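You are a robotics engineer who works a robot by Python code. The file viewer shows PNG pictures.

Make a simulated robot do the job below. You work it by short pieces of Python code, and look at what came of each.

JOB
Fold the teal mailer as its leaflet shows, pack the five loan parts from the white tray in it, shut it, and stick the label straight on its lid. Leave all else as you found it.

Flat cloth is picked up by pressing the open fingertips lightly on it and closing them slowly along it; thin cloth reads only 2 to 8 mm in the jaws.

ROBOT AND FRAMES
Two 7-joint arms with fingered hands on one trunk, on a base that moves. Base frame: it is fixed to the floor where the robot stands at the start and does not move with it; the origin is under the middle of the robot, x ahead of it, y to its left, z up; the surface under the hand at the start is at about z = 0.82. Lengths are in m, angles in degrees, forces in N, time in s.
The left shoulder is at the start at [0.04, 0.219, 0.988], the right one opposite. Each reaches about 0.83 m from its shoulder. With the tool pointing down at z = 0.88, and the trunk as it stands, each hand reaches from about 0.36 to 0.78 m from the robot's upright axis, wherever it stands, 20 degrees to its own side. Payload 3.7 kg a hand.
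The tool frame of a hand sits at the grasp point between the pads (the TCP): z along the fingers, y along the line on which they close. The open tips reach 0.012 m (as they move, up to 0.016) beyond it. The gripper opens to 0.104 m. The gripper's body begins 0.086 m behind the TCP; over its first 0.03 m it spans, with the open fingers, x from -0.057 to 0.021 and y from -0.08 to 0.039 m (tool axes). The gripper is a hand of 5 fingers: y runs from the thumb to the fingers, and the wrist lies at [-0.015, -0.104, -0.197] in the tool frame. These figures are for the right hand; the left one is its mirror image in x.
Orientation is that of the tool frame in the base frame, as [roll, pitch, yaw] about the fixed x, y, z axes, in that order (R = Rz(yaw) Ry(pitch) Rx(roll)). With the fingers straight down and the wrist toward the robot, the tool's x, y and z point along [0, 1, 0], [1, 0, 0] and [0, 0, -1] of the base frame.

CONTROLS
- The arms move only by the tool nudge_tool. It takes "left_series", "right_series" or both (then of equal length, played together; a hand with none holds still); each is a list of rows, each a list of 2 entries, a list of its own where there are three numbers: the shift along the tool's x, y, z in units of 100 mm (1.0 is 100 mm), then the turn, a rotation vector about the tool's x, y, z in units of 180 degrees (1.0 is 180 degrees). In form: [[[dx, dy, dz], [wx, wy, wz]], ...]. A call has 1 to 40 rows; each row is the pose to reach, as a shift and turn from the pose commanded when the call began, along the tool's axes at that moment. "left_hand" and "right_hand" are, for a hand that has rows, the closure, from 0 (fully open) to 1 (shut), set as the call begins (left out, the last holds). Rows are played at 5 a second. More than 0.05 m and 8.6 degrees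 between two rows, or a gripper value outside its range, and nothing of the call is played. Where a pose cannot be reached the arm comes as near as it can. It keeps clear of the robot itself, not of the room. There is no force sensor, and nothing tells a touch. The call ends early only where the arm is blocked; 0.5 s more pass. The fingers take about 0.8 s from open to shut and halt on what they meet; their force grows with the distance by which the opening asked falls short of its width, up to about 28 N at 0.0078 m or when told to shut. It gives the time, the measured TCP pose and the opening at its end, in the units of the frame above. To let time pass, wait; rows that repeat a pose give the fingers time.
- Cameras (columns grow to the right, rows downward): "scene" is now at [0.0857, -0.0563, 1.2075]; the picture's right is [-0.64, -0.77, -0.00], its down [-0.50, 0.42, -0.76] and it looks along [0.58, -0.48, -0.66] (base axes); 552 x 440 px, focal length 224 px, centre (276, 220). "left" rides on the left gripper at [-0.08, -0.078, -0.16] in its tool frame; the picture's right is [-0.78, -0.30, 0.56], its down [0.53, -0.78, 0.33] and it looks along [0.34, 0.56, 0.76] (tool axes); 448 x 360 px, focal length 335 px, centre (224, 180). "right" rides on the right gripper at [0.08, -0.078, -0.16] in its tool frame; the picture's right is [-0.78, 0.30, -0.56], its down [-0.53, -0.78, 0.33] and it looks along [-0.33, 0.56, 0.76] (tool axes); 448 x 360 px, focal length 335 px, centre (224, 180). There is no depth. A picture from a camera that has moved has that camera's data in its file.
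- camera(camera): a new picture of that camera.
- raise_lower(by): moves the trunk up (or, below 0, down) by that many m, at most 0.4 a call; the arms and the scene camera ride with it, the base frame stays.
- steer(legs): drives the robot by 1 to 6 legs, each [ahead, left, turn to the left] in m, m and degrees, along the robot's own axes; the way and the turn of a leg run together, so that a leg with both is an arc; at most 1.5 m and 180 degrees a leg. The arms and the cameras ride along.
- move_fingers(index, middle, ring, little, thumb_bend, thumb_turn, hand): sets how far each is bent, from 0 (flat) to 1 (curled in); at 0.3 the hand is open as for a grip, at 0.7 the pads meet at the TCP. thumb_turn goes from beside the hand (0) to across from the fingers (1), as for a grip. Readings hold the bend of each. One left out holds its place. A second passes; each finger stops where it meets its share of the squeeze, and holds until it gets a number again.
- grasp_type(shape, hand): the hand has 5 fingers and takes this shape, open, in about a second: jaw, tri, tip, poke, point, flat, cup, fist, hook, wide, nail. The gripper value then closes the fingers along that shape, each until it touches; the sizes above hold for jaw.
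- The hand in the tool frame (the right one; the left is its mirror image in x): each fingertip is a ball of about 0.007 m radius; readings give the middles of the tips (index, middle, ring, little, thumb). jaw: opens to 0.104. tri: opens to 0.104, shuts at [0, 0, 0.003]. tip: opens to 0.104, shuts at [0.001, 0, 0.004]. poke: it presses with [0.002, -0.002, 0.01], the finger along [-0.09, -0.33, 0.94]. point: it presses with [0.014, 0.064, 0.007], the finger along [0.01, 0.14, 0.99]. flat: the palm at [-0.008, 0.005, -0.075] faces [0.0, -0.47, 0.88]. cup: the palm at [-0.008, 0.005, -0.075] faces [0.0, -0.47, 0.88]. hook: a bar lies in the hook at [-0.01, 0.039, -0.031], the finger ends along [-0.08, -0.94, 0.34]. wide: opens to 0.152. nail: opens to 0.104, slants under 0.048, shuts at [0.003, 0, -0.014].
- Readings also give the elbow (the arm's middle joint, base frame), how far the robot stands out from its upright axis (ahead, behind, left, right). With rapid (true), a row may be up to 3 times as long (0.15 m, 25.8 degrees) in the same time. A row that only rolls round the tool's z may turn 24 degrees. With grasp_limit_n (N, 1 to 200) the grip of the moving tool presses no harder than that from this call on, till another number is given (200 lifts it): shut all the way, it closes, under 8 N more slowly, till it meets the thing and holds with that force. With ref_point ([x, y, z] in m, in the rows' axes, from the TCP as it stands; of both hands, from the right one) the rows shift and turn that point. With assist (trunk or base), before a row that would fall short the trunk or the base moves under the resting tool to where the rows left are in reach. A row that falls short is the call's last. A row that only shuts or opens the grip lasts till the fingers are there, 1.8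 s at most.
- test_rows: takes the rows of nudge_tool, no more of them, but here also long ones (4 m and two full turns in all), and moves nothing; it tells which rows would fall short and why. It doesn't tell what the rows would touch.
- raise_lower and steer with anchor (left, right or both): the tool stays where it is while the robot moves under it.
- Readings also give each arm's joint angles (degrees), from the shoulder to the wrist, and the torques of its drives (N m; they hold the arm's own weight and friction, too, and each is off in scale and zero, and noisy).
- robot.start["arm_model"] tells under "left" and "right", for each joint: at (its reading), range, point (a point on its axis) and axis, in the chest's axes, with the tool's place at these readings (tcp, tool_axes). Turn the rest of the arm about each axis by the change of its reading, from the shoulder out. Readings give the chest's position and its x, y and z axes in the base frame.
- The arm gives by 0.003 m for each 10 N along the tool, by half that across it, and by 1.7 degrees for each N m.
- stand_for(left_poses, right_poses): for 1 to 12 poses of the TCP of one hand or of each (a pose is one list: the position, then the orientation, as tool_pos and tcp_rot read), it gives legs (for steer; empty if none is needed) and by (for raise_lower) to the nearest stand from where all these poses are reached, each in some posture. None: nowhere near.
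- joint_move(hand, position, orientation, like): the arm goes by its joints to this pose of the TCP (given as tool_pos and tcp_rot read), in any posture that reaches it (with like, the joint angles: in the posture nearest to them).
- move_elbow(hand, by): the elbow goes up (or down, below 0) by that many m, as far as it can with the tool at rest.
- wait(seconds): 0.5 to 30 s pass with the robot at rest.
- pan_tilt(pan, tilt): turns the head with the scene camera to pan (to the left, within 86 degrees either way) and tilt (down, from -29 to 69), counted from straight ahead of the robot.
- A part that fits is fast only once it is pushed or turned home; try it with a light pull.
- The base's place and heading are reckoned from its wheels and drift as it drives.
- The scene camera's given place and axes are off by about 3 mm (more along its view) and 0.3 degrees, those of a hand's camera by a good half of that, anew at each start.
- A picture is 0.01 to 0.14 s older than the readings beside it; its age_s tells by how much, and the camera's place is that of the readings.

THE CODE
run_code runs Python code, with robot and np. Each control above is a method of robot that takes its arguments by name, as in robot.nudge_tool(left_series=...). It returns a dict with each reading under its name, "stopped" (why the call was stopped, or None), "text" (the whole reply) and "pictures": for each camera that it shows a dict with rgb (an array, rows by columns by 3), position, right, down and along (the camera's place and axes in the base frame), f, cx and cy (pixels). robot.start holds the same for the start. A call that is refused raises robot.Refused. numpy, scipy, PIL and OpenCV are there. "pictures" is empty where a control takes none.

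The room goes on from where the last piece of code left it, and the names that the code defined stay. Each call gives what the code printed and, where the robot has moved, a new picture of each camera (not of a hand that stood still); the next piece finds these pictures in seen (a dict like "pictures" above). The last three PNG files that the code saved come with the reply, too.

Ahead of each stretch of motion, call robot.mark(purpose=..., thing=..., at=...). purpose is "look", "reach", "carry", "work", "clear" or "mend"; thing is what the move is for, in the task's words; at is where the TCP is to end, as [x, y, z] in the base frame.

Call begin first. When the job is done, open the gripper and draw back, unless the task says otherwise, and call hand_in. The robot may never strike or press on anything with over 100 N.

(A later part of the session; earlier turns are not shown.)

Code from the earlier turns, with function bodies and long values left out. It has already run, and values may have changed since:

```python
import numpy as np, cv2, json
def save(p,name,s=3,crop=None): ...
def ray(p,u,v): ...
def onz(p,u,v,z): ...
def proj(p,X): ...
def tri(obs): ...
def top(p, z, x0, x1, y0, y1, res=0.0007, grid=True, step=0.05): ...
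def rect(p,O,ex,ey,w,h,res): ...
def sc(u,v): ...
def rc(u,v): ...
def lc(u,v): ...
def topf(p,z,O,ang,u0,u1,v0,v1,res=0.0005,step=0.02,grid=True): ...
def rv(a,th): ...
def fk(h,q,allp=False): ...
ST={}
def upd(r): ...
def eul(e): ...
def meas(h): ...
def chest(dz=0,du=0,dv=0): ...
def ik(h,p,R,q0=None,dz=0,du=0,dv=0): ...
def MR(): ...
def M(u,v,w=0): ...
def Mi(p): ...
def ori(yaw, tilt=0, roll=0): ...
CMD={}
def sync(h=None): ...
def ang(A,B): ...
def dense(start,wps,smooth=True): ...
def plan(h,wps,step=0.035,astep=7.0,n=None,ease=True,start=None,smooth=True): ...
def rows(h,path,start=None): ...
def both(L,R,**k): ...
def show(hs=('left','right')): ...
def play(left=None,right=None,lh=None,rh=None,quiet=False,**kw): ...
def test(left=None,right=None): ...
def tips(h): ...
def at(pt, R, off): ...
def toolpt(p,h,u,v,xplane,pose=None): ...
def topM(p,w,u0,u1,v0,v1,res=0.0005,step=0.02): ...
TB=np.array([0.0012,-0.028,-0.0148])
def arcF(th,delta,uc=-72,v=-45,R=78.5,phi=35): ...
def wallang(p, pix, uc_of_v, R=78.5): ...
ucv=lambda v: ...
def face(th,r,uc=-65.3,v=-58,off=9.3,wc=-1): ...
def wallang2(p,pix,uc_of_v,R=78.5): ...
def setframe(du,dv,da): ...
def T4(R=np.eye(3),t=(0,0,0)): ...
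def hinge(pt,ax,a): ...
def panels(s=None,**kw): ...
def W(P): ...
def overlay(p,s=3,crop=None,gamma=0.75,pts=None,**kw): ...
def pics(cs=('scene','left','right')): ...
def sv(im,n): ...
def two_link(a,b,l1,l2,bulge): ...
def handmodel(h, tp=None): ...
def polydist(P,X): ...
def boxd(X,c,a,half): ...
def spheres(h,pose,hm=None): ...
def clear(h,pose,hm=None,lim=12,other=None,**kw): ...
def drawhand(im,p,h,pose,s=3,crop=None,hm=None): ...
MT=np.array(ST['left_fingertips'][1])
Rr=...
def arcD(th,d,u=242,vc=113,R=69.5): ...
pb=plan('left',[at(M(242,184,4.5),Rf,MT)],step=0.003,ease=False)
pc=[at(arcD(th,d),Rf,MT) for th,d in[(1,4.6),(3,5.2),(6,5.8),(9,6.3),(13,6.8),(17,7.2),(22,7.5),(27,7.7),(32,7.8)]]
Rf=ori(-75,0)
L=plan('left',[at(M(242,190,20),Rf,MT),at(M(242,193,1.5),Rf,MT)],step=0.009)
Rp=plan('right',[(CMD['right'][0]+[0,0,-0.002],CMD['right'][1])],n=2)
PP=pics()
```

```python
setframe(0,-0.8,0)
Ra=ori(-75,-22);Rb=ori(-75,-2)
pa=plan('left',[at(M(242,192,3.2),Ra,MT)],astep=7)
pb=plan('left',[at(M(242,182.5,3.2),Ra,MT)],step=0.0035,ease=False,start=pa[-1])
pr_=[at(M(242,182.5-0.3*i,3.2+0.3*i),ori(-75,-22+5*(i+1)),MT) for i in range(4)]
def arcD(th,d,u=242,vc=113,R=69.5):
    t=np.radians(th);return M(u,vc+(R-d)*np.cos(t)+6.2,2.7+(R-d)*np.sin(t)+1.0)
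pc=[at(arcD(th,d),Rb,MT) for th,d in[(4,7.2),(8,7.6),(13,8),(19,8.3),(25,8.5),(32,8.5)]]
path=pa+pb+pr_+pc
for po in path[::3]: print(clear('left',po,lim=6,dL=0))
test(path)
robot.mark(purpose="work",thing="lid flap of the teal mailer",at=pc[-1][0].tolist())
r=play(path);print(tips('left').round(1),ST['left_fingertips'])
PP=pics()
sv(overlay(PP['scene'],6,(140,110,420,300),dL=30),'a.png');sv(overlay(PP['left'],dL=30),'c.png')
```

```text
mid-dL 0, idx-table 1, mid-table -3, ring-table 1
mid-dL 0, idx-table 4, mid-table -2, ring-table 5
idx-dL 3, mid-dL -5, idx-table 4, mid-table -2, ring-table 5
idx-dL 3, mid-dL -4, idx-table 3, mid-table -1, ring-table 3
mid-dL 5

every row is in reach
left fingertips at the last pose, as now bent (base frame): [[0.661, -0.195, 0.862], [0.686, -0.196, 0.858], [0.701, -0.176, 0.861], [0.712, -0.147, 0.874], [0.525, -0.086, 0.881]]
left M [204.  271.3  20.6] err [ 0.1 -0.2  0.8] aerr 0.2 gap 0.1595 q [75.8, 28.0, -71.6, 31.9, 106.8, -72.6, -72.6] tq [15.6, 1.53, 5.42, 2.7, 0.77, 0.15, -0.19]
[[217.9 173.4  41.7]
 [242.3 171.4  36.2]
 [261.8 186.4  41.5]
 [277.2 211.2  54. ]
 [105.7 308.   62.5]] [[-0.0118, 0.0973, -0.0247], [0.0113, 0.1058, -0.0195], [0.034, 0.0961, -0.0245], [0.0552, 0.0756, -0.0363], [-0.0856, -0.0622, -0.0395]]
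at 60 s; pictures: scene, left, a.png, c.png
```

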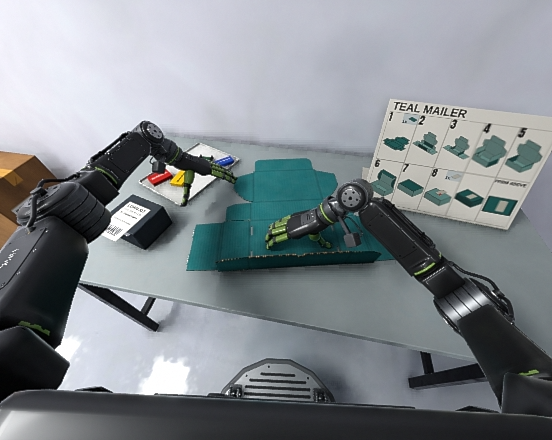

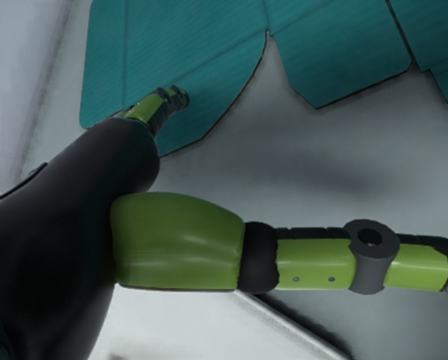

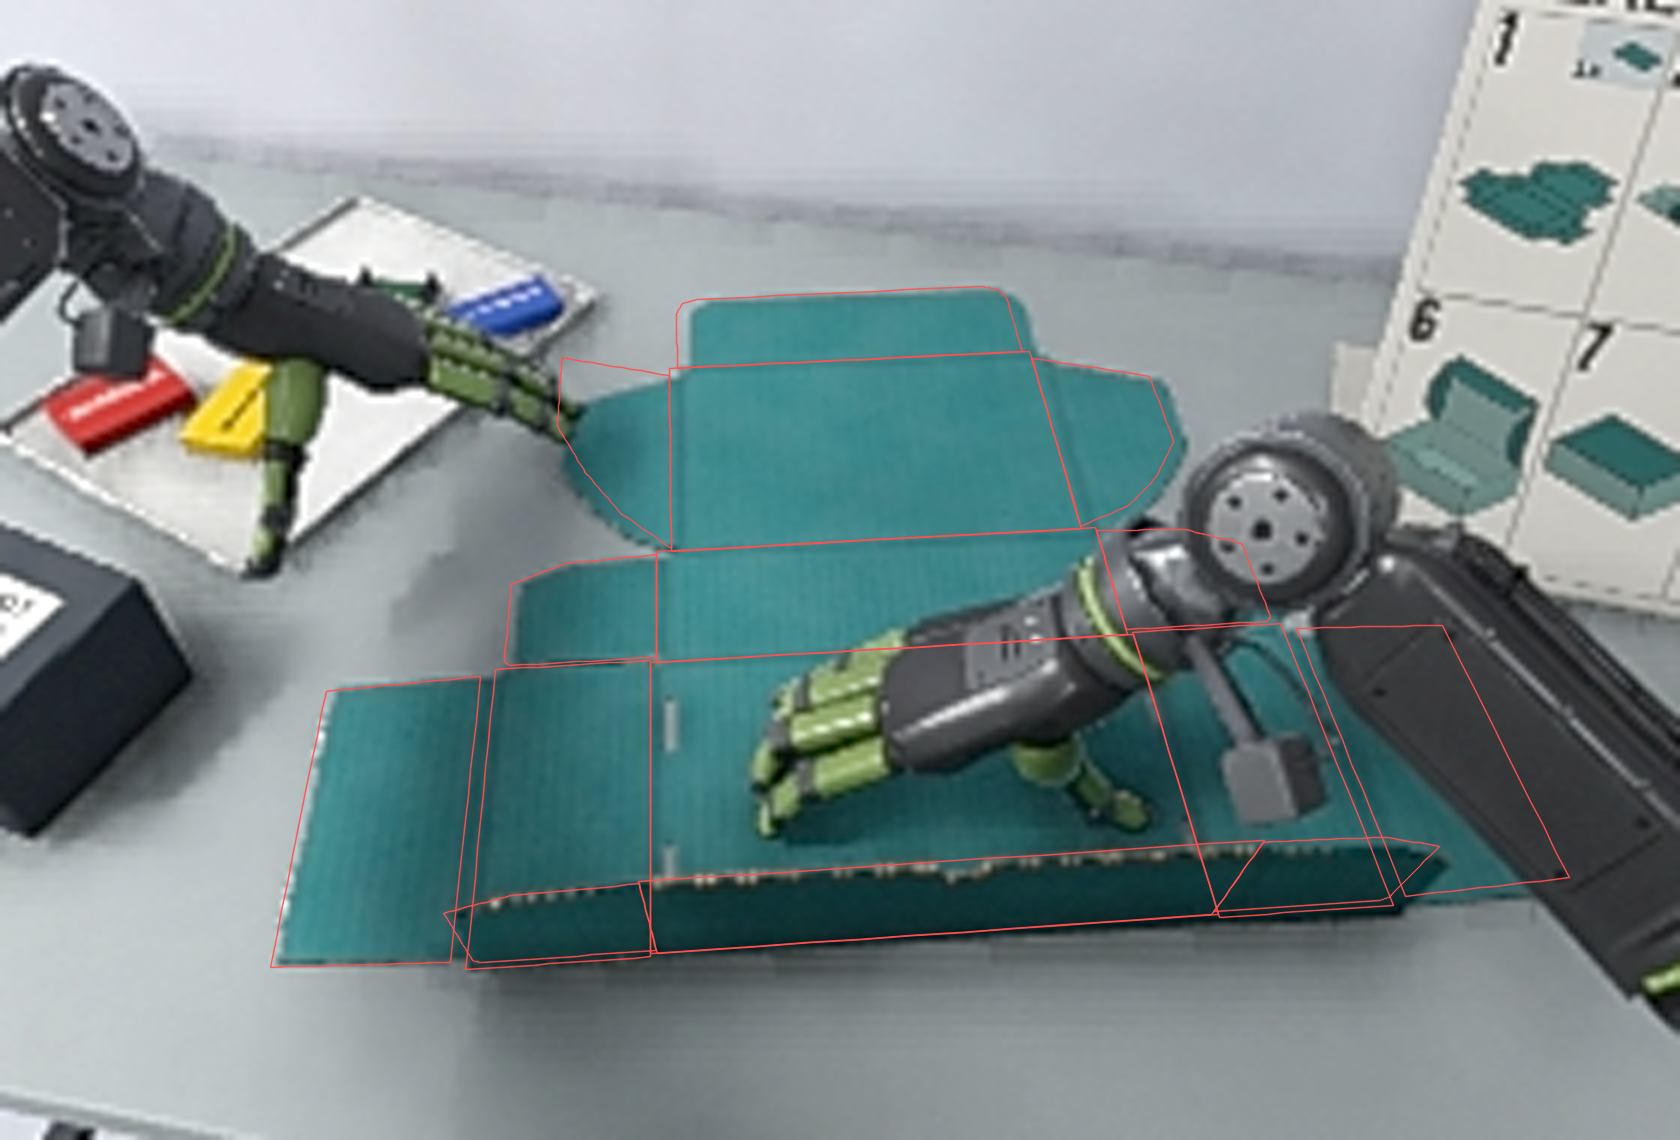

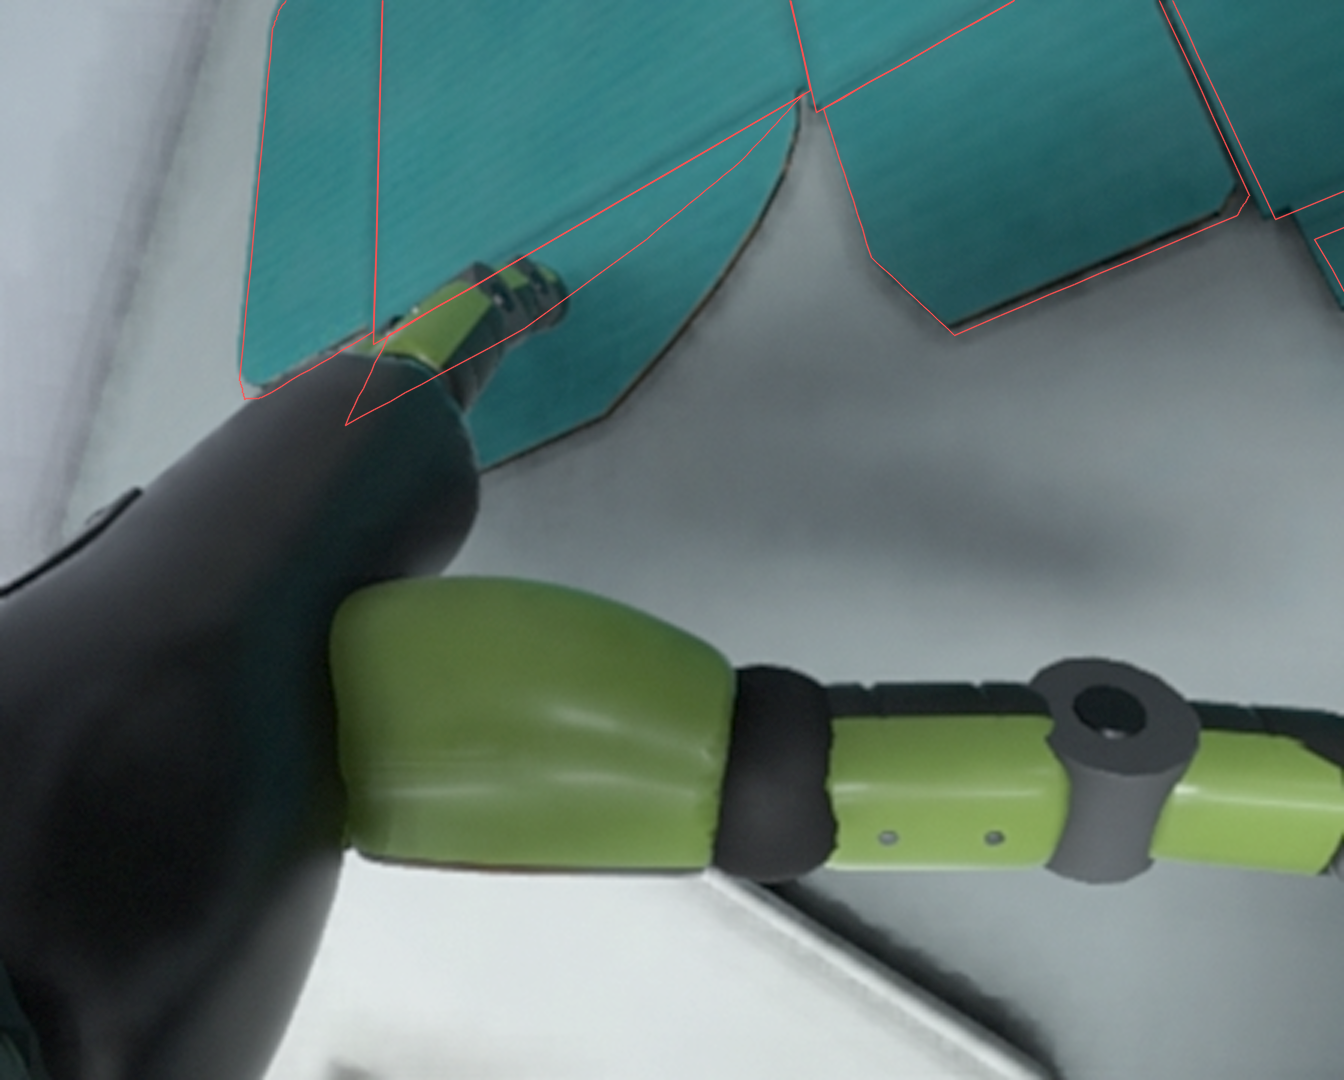

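```python
setframe(0,-1.5,-1.15)
Ra=ori(-73,-18);Rb=ori(-73,2)
pa=plan('left',[at(M(242,190,22),ori(-73,-10),MT),at(M(242,192,3.5),Ra,MT)],step=0.012,astep=7)
pb=plan('left',[at(M(242,184,3.5),Ra,MT)],step=0.004,ease=False,start=pa[-1])
pr_=[at(M(242,184-0.8*(i+1),3.5+0.4*(i+1)),ori(-73,-18+5*(i+1)),MT) for i in range(4)]
path=pa+pb+pr_
print(clear('left',path[-1],lim=14))
test(path)
Rp=plan('right',[(CMD['right'][0]+[0,0,-0.003],CMD['right'][1])],n=2)
robot.mark(purpose="mend",thing="lid flap of the teal mailer",at=path[-1][0].tolist())
r=play(path,Rp);print(tips('left').round(1),ST['left_fingertips'])
PP=pics()
sv(overlay(PP['scene'],6,(140,110,420,300)),'a.png');sv(overlay(PP['left'],6,(50,0,280,160)),'c.png')
```

```text
idx-dL 2, mid-dL -5, ring-dL 10, idx-table 3, mid-table -2, ring-table 3, lit-table 14, th-table 11
every row is in reach
left fingertips at the last pose, as now bent (base frame): [[0.663, -0.191, 0.83], [0.688, -0.189, 0.824], [0.704, -0.171, 0.829], [0.713, -0.142, 0.84], [0.526, -0.084, 0.839]]
left M [201.3 281.  -17.7] err [0.5 2.3 0.9] aerr 0.8 gap 0.1595 q [71.8, 24.5, -65.7, 21.7, 108.3, -71.0, -81.9] tq [13.37, -1.77, 3.92, 5.55, 1.13, -0.18, -0.22]
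right M [-26.1 -10.5  -5.1] err [ 1.4  2.8 11.9] aerr 1.4 gap 0.1515 q [42.7, 25.8, -45.3, 95.5, 74.8, -80.4, -44.4] tq [4.57, 1.24, -1.13, -0.31, -0.9, -0.55, -0.3]
[[219.1 185.8  11. ]
 [245.6 186.2   4.4]
 [262.4 200.8  10.9]
 [276.2 227.2  21.9]
 [100.3 315.8  18.9]] [[-0.0118, 0.0973, -0.0247], [0.0136, 0.1046, -0.0177], [0.034, 0.0961, -0.0245], [0.0552, 0.0756, -0.0363], [-0.0856, -0.0622, -0.0395]]
at 63 s; pictures: scene, left, a.png, c.png
```

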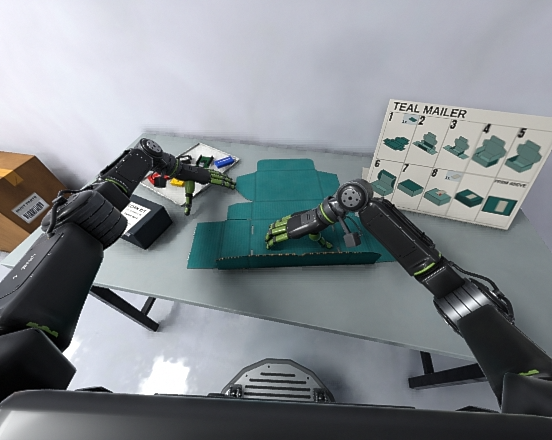

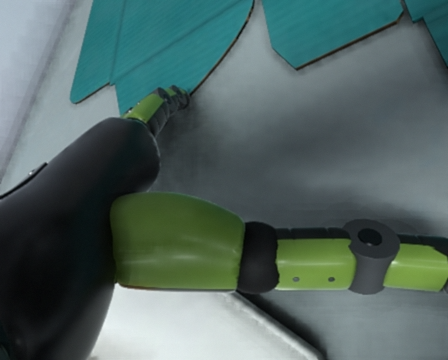

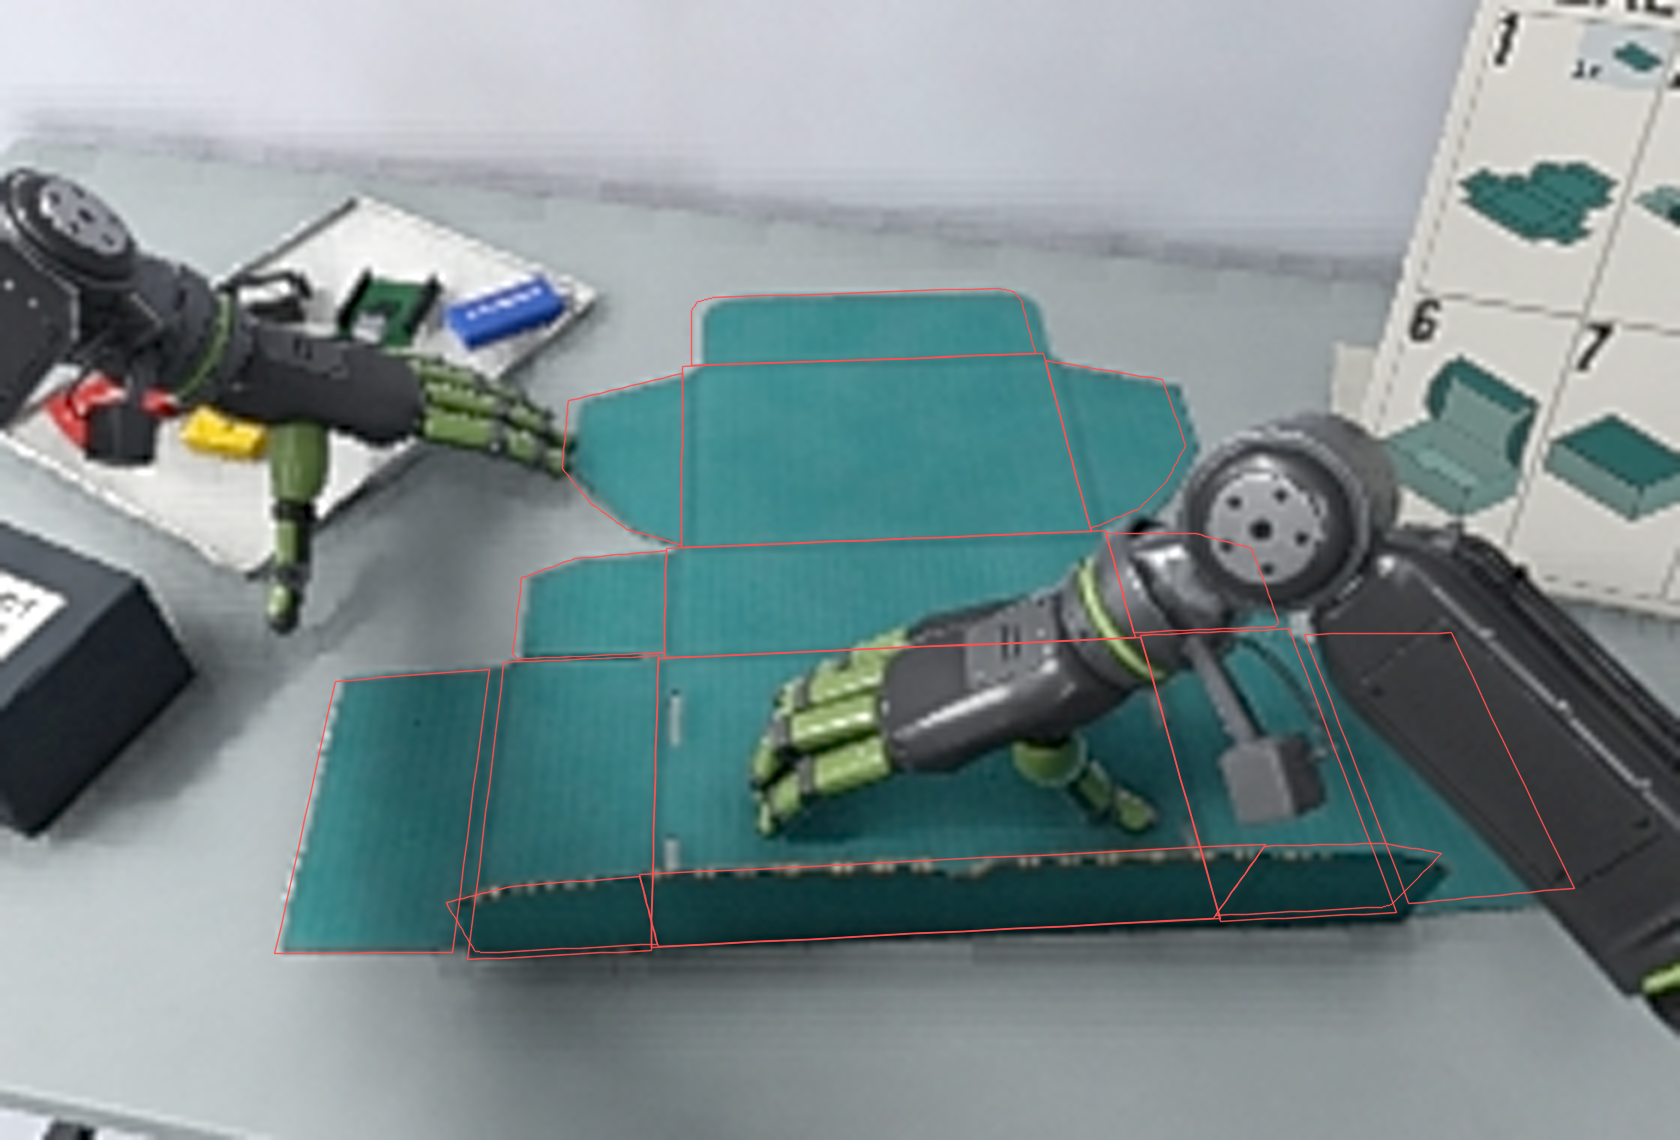

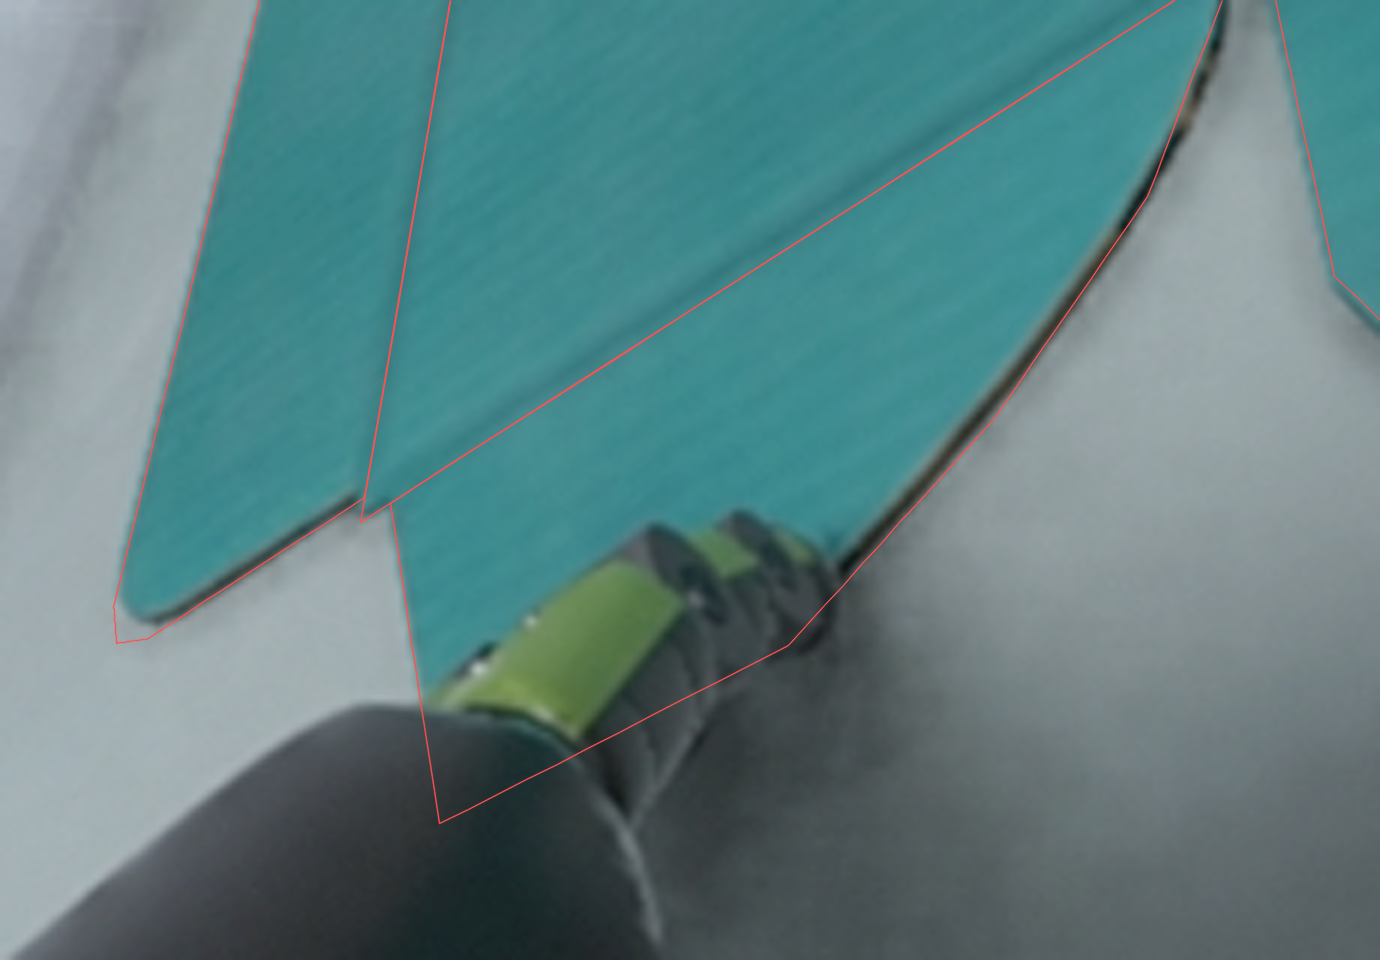

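```python
setframe(0,-1.2,-1.1)
Rn=ori(-68,8);TBL=TB*[-1,1,1]
robot.mark(purpose="mend",thing="lid flap of the teal mailer",at=at(M(250,197,4.5),Rn,TBL)[0].tolist())
L=plan('left',[at(M(242,186,14),ori(-73,0),MT),at(M(270,200,55),Rn,TBL)],step=0.025)
hmL=handmodel('left')
for po in L: print(clear('left',po,lim=10))
for pt in[(250,197,4.5),(250,160,60)]:
    q,e,ea=ik('left',*at(M(*pt),Rn,TBL));print(q.round(0),round(e,1))
test(L)
```

```text
mid-dL 6, mid-table 8







[ 75.   8. -62.   8. 108. -59. -81.] 17.6
[ 81.   5. -67.   8. 110. -62. -74.] 12.8
left hand would fall short: row 2, 3, 4, 5, 6, 7, 8 (row 2: joint 4 at its end (1 is at the shoulder); short by 0.015 m and 1.0 degrees; no clear posture reaches the last pose from here; it does with the base 0.1 m ahead and 0.0 to the left; with assist the robot looks for a place from which the rows are in reach)
left fingertips at the last pose, as now bent (base frame): [[0.771, -0.281, 0.903], [0.797, -0.276, 0.897], [0.81, -0.259, 0.902], [0.817, -0.228, 0.911], [0.627, -0.183, 0.895]]
at 63 s; pictures: scene
```

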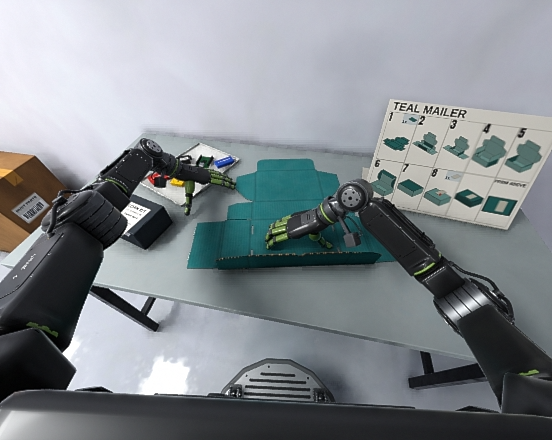

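```python
for u,v in[(237,197),(215,190)]:
  for yw in(-62,-55,-48):
    o=[]
    for pt in[(u,v,4.5),(u,v-35,60)]:
        q,e,ea=ik('left',*at(M(*pt),ori(yw,9),TBL));o.append((round(q[3]),round(e,1)))
    print(u,yw,o)
sv(topM(PP['left'],2.7,120,340,80,260,res=0.00025,step=0.01),'a.png')
```

```text
237 -62 [(8, np.float64(6.2)), (8, np.float64(1.3))]
237 -55 [(8, np.float64(0.5)), (27, np.float64(0.0))]
237 -48 [(28, np.float64(0.0)), (37, np.float64(0.0))]
215 -62 [(27, np.float64(0.0)), (36, np.float64(0.0))]
215 -55 [(37, np.float64(0.0)), (44, np.float64(0.0))]
215 -48 [(44, np.float64(0.0)), (50, np.float64(0.0))]
at 63 s; pictures: a.png
```

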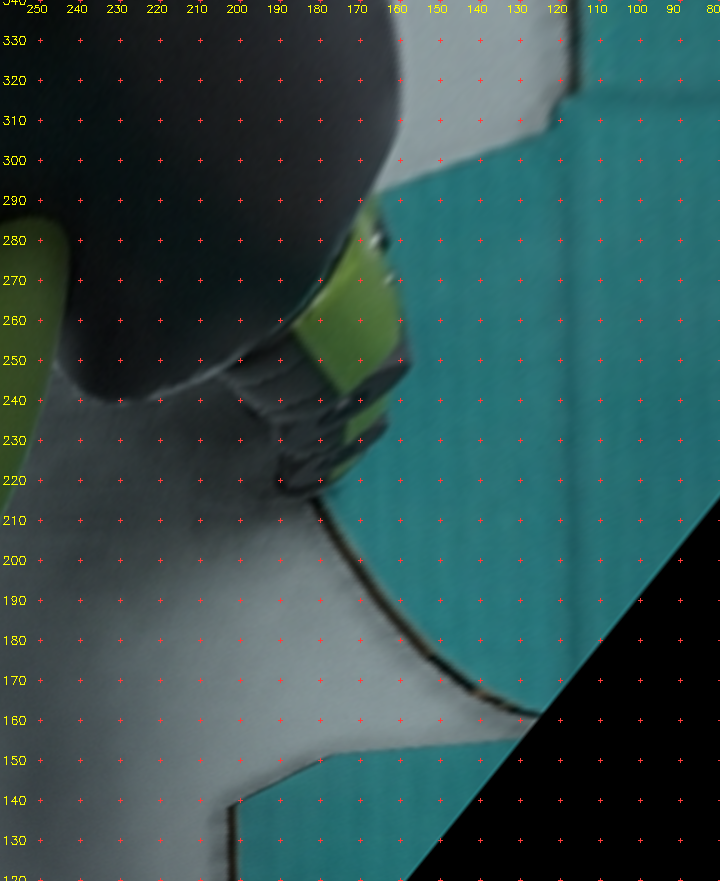

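```python
Rn=ori(-60,8);nD=np.array([-0.5,0.866,0]);E0=np.array([210,178,0.])
robot.mark(purpose="mend",thing="lid flap of the teal mailer",at=at(M(*(E0+17*nD+[0,0,4.5])),Rn,TBL)[0].tolist())
L=plan('left',[at(M(246,196,16),ori(-72,2),MT),at(M(195,235,62),ori(-65,5),TBL)],step=0.025)
for po in L: print(clear('left',po,lim=10))
test(L)
r=play(L)
r=upd(robot.grasp_type(shape='nail',hand='left'))
L=plan('left',[at(M(*(E0+19*nD+[0,0,30])),Rn,TBL),at(M(*(E0+17*nD+[0,0,4.5])),Rn,TBL)],step=0.011)
test(L)
r=play(L,lh=0.62);print(tips('left').round(1),ST['left_fingertips'])
PP=pics()
sv(overlay(PP['left'],3),'c.png');sv(topM(PP['left'],2.7,120,340,80,260,res=0.00025,step=0.01),'a.png')
```

```text
mid-table 8





left hand would fall short: row 1 (row 1: the arm is stretched; short by 0.005 m and 0.0 degrees; another posture of the arm reaches the last pose; with assist the robot looks for a place from which the rows are in reach)
left fingertips at the last pose, as now bent (base frame): [[0.698, -0.256, 0.903], [0.723, -0.249, 0.897], [0.736, -0.232, 0.902], [0.741, -0.201, 0.913], [0.548, -0.166, 0.903]]
left M [200.9 288.3  -9.3] err [ -7.5  79.3 -59. ] aerr 7.7 gap 0.1595 q [74.5, 19.4, -61.7, 10.0, 104.4, -74.6, -87.6] tq [16.57, 2.32, 3.05, 4.19, 0.77, 0.04, -0.09]
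every row is in reach
left fingertips at the last pose, as now bent (base frame): [[0.677, -0.186, 0.758], [0.647, -0.122, 0.794], [0.658, -0.108, 0.802], [0.667, -0.102, 0.81], [0.588, -0.086, 0.749]]
STOPPED stopped in row 5 (left hand): the arm was blocked; the commanded pose is now the measured one
left M [209.8 270.6   4.5] err [ -7.6 103.1  10.8] aerr 13.8 gap 0.0616 q [74.7, 23.2, -68.2, 25.5, 101.5, -69.5, -70.9] tq [8.54, 1.81, 2.67, 1.86, 0.14, 0.62, -0.44]
[[219.3 244.   16.8]
 [217.3 275.4  51.2]
 [230.9 282.3  60.9]
 [240.4 288.   68.2]
 [187.7 322.    6.6]] [[-0.001, 0.0275, -0.0139], [0.0094, -0.0042, -0.0464], [0.0248, -0.006, -0.0558], [0.0358, -0.0082, -0.0628], [-0.0013, -0.0559, 0.001]]
at 66 s; pictures: scene, left, c.png, a.png
```

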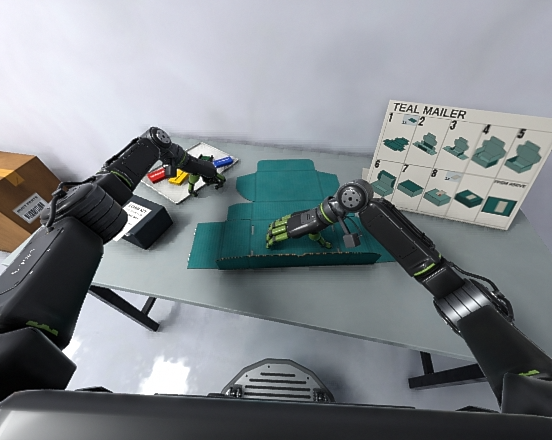

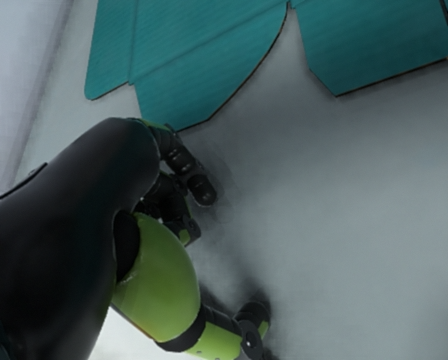

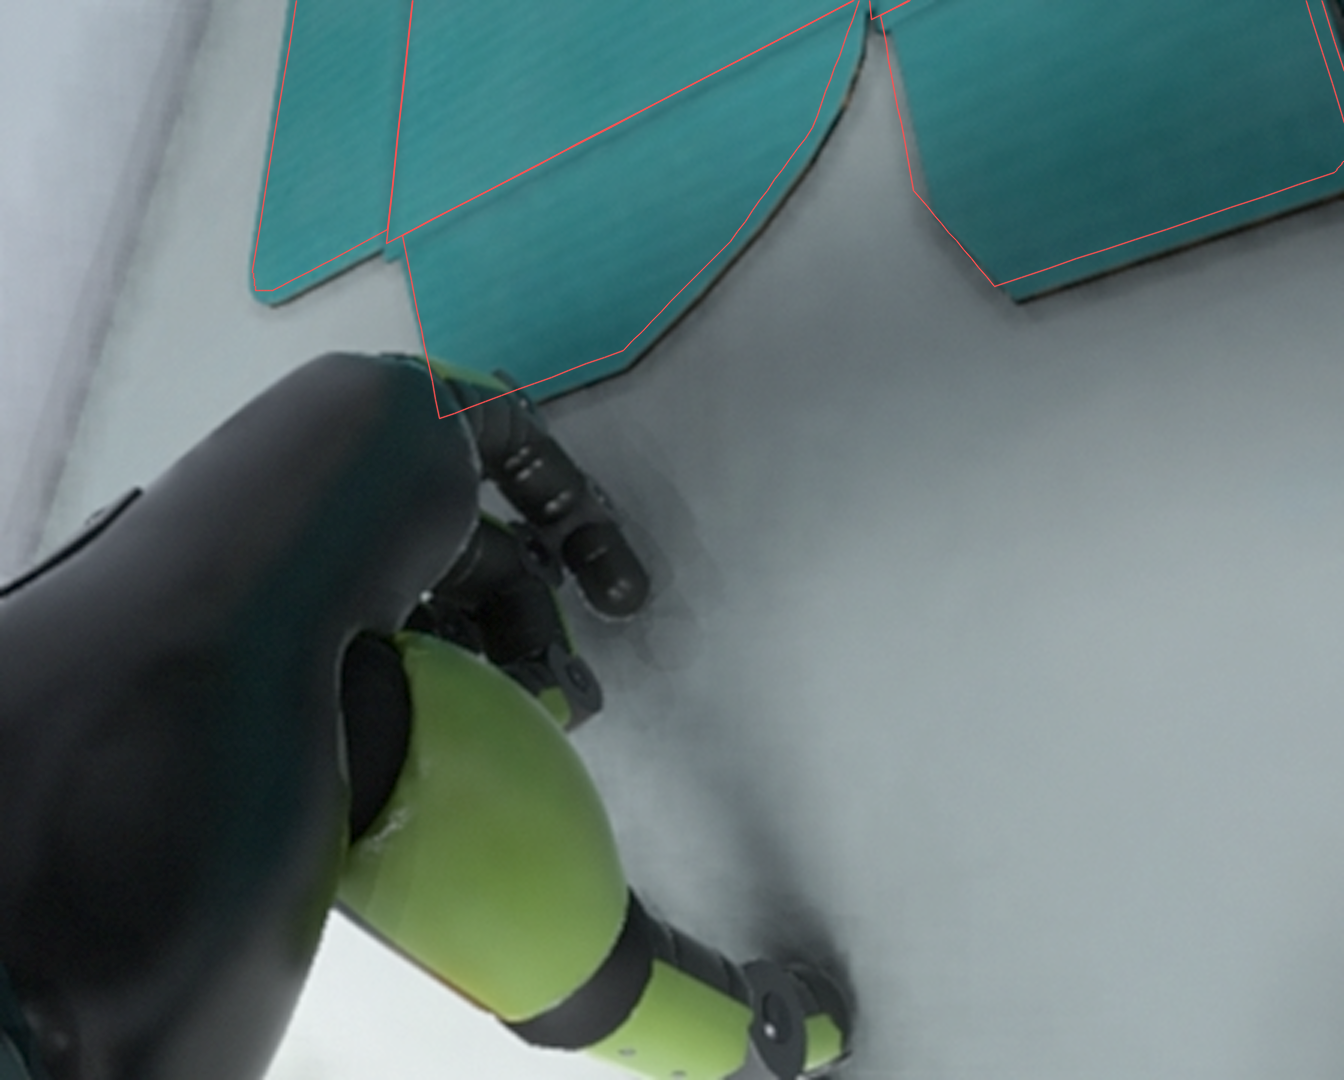

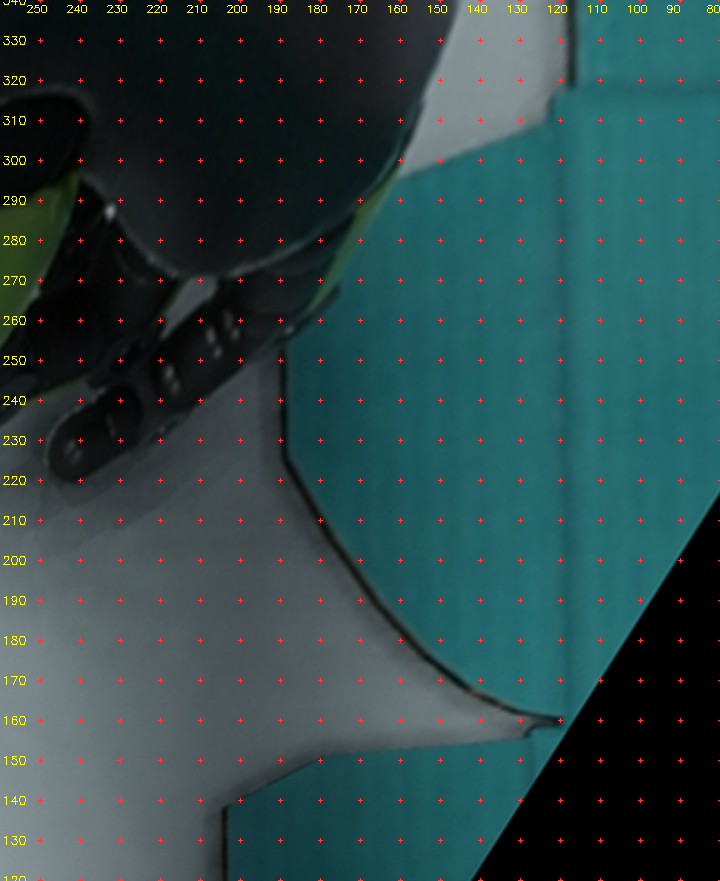

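```python
class Halt(Exception): pass
_play=play
def _args(left,right):
    a={}
    if left: a['left_series']=rows('left',left)
    if right: a['right_series']=rows('right',right)
    return a
def play(left=None,right=None,lh=None,rh=None,quiet=False,tol=16,**kw):
    n=max(len(left or []),len(right or []))
    if left and right:
        left=left+[left[-1]]*(n-len(left));right=right+[right[-1]]*(n-len(right))
    for i in range(0,n,40):
        l=left[i:i+40] if left else None;rr=right[i:i+40] if right else None
        t=robot.test_rows(**_args(l,rr))['text']
        if 'fall short' in t and 'assist' not in kw: print(t);raise Halt('not played')
        r=_play(l,rr,lh if i==0 else None,rh if i==0 else None,quiet=True,**kw)
        bad=bool(r['stopped'])
        for h,x in(('left',l),('right',rr)):
            if x and (np.linalg.norm(meas(h)[0]-CMD[h][0])*1000>tol or ang(meas(h)[1],CMD[h][1])>4): bad=True;print('OFF',h)
        if bad:
            show();print(r['text'][:300]);raise Halt('off course; CMD needs sync')
    if not quiet: show([h for h,x in(('left',left),('right',right)) if x])
    return r
sync('left')
p_,R_=CMD['left']
robot.mark(purpose="mend",thing="lid flap of the teal mailer",at=at(M(*(E0+19*nD+[0,0,25])),Rn,TBL)[0].tolist())
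L=plan('left',[(p_+[0,0,0.022],R_),at(M(*(E0+40*nD+[0,0,38])),Rn,TBL),at(M(*(E0+21*nD+[0,0,22])),Rn,TBL)],step=0.022)
r=play(L);print(tips('left').round(1),ST['left_fingertips'])
Pold=PP;PP=pics()
sv(np.vstack([overlay(P['scene'],6,(100,130,420,240)) for P in(Pold,PP)]),'a.png');sv(topM(PP['left'],2.7,120,340,80,260,res=0.00025,step=0.01),'b.png')
```

```text
left M [211.4 173.9   7.5] err [-4.   2.9 -3.7] aerr 2.4 gap 0.0391 q [67.3, 26.2, -65.2, 46.2, 102.4, -52.5, -53.4] tq [14.97, 2.36, 5.98, 4.16, 0.49, 0.61, -0.12]
[[221.1 151.9  26.6]
 [212.5 189.1  53.4]
 [225.6 200.3  61. ]
 [233.6 208.8  67.4]
 [196.1 199.5  17.3]] [[-0.0027, 0.0269, -0.0145], [0.0079, -0.0043, -0.0475], [0.0248, -0.006, -0.0558], [0.0358, -0.0082, -0.0628], [-0.0007, -0.0276, -0.015]]
at 68 s; pictures: scene, left, a.png, b.png
```

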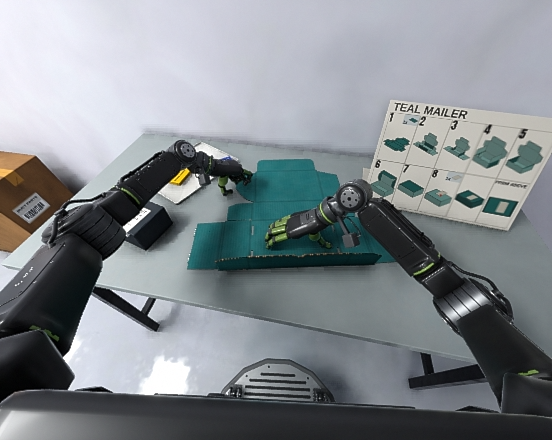

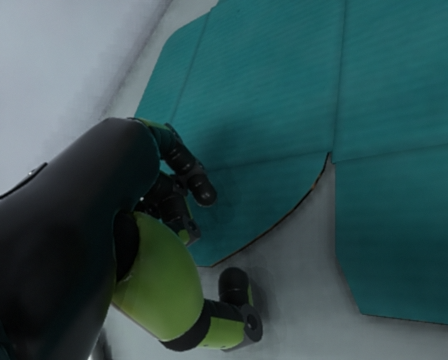

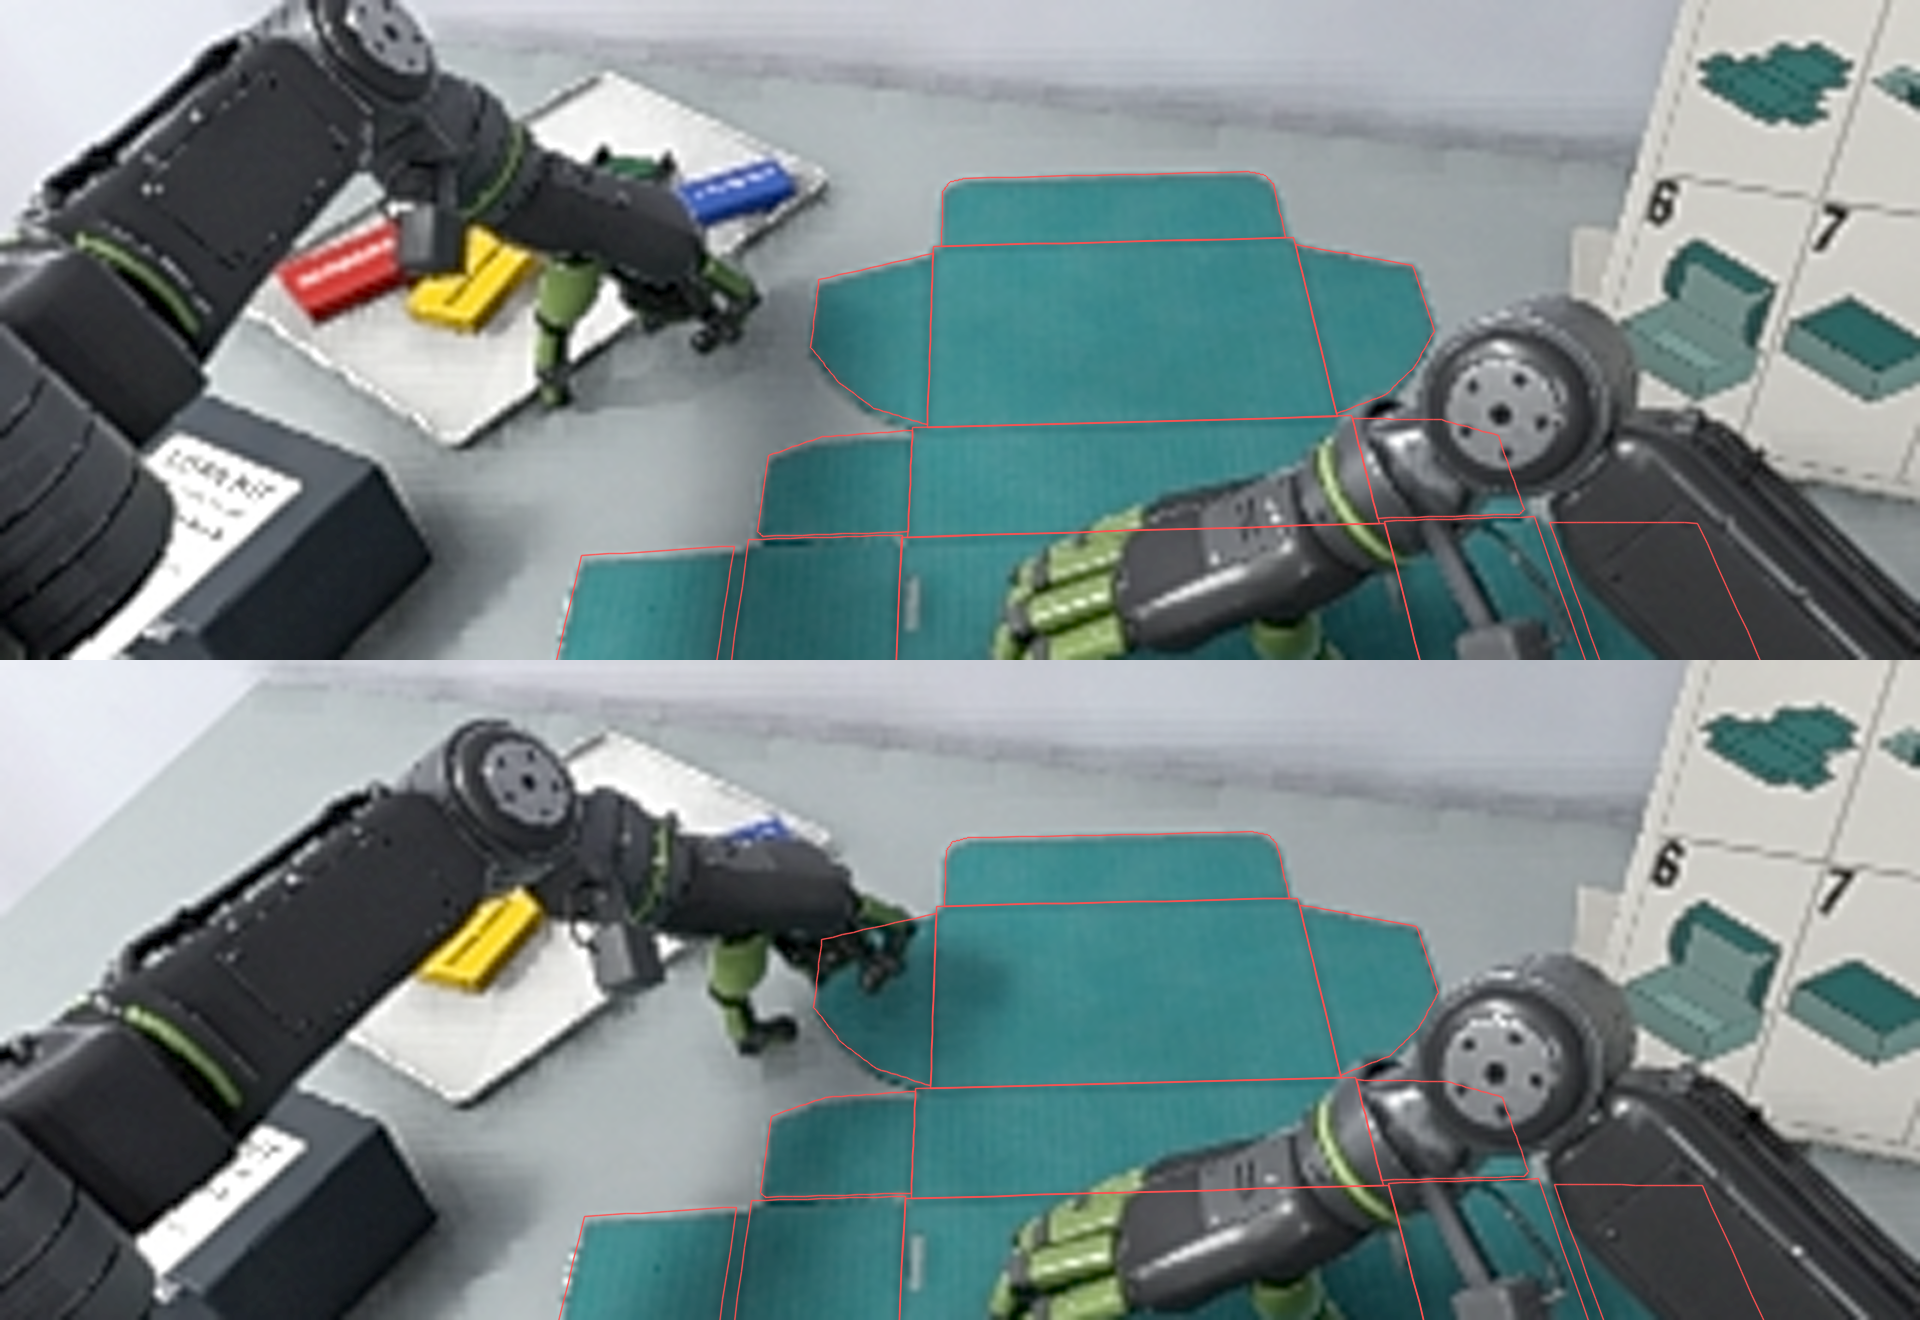

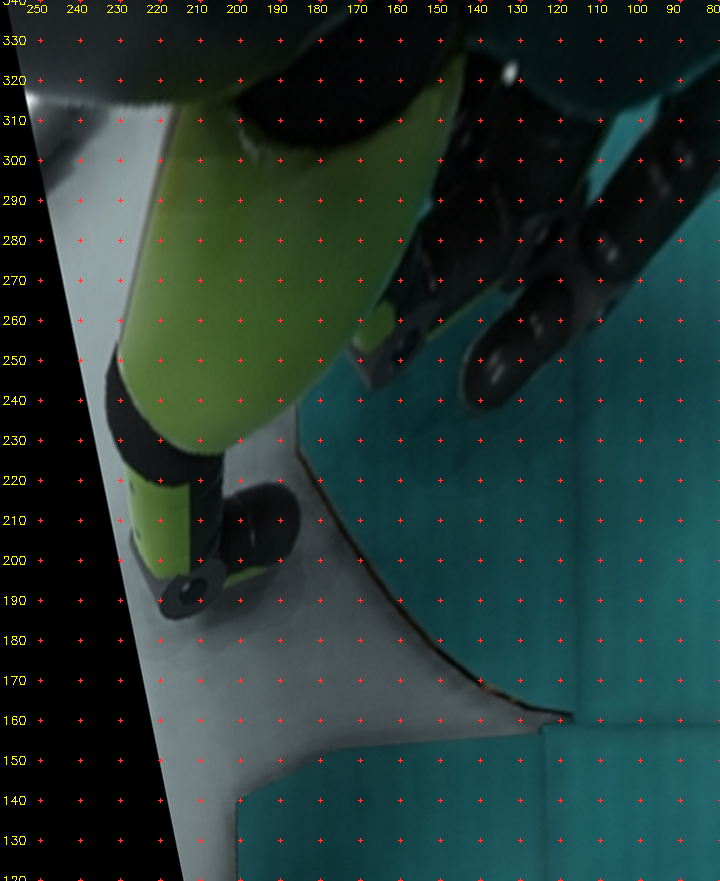

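```python
sync('left')
E0=np.array([210,175.5,0.])
robot.mark(purpose="reach",thing="lid flap of the teal mailer",at=at(M(*(E0+13*nD+[0,0,5])),Rn,TBL)[0].tolist())
L=plan('left',[at(M(*(E0+14*nD+[0,0,11])),Rn,TBL),at(M(*(E0+13*nD+[0,0,5])),Rn,TBL)],step=0.005)
r=play(L);print(tips('left').round(1),ST['left_fingertips'])
PP=pics()
sv(overlay(PP['left'],6,(160,150,360,360)),'a.png')
```

```text
left M [220.1 161.8  -2.3] err [0.6 0.3 3.5] aerr 0.2 gap 0.0405 q [68.7, 21.1, -66.1, 39.0, 100.7, -52.8, -54.5] tq [14.22, 0.67, 4.48, 3.29, 0.29, 0.43, -0.17]
[[230.1 139.2  15.8]
 [221.5 175.1  44.2]
 [234.7 186.1  52.1]
 [242.6 194.3  58.8]
 [204.7 186.9   8.8]] [[-0.0027, 0.0269, -0.0145], [0.0079, -0.0043, -0.0475], [0.0248, -0.006, -0.0558], [0.0358, -0.0082, -0.0628], [-0.0007, -0.0276, -0.015]]
at 70 s; pictures: scene, left, a.png
```

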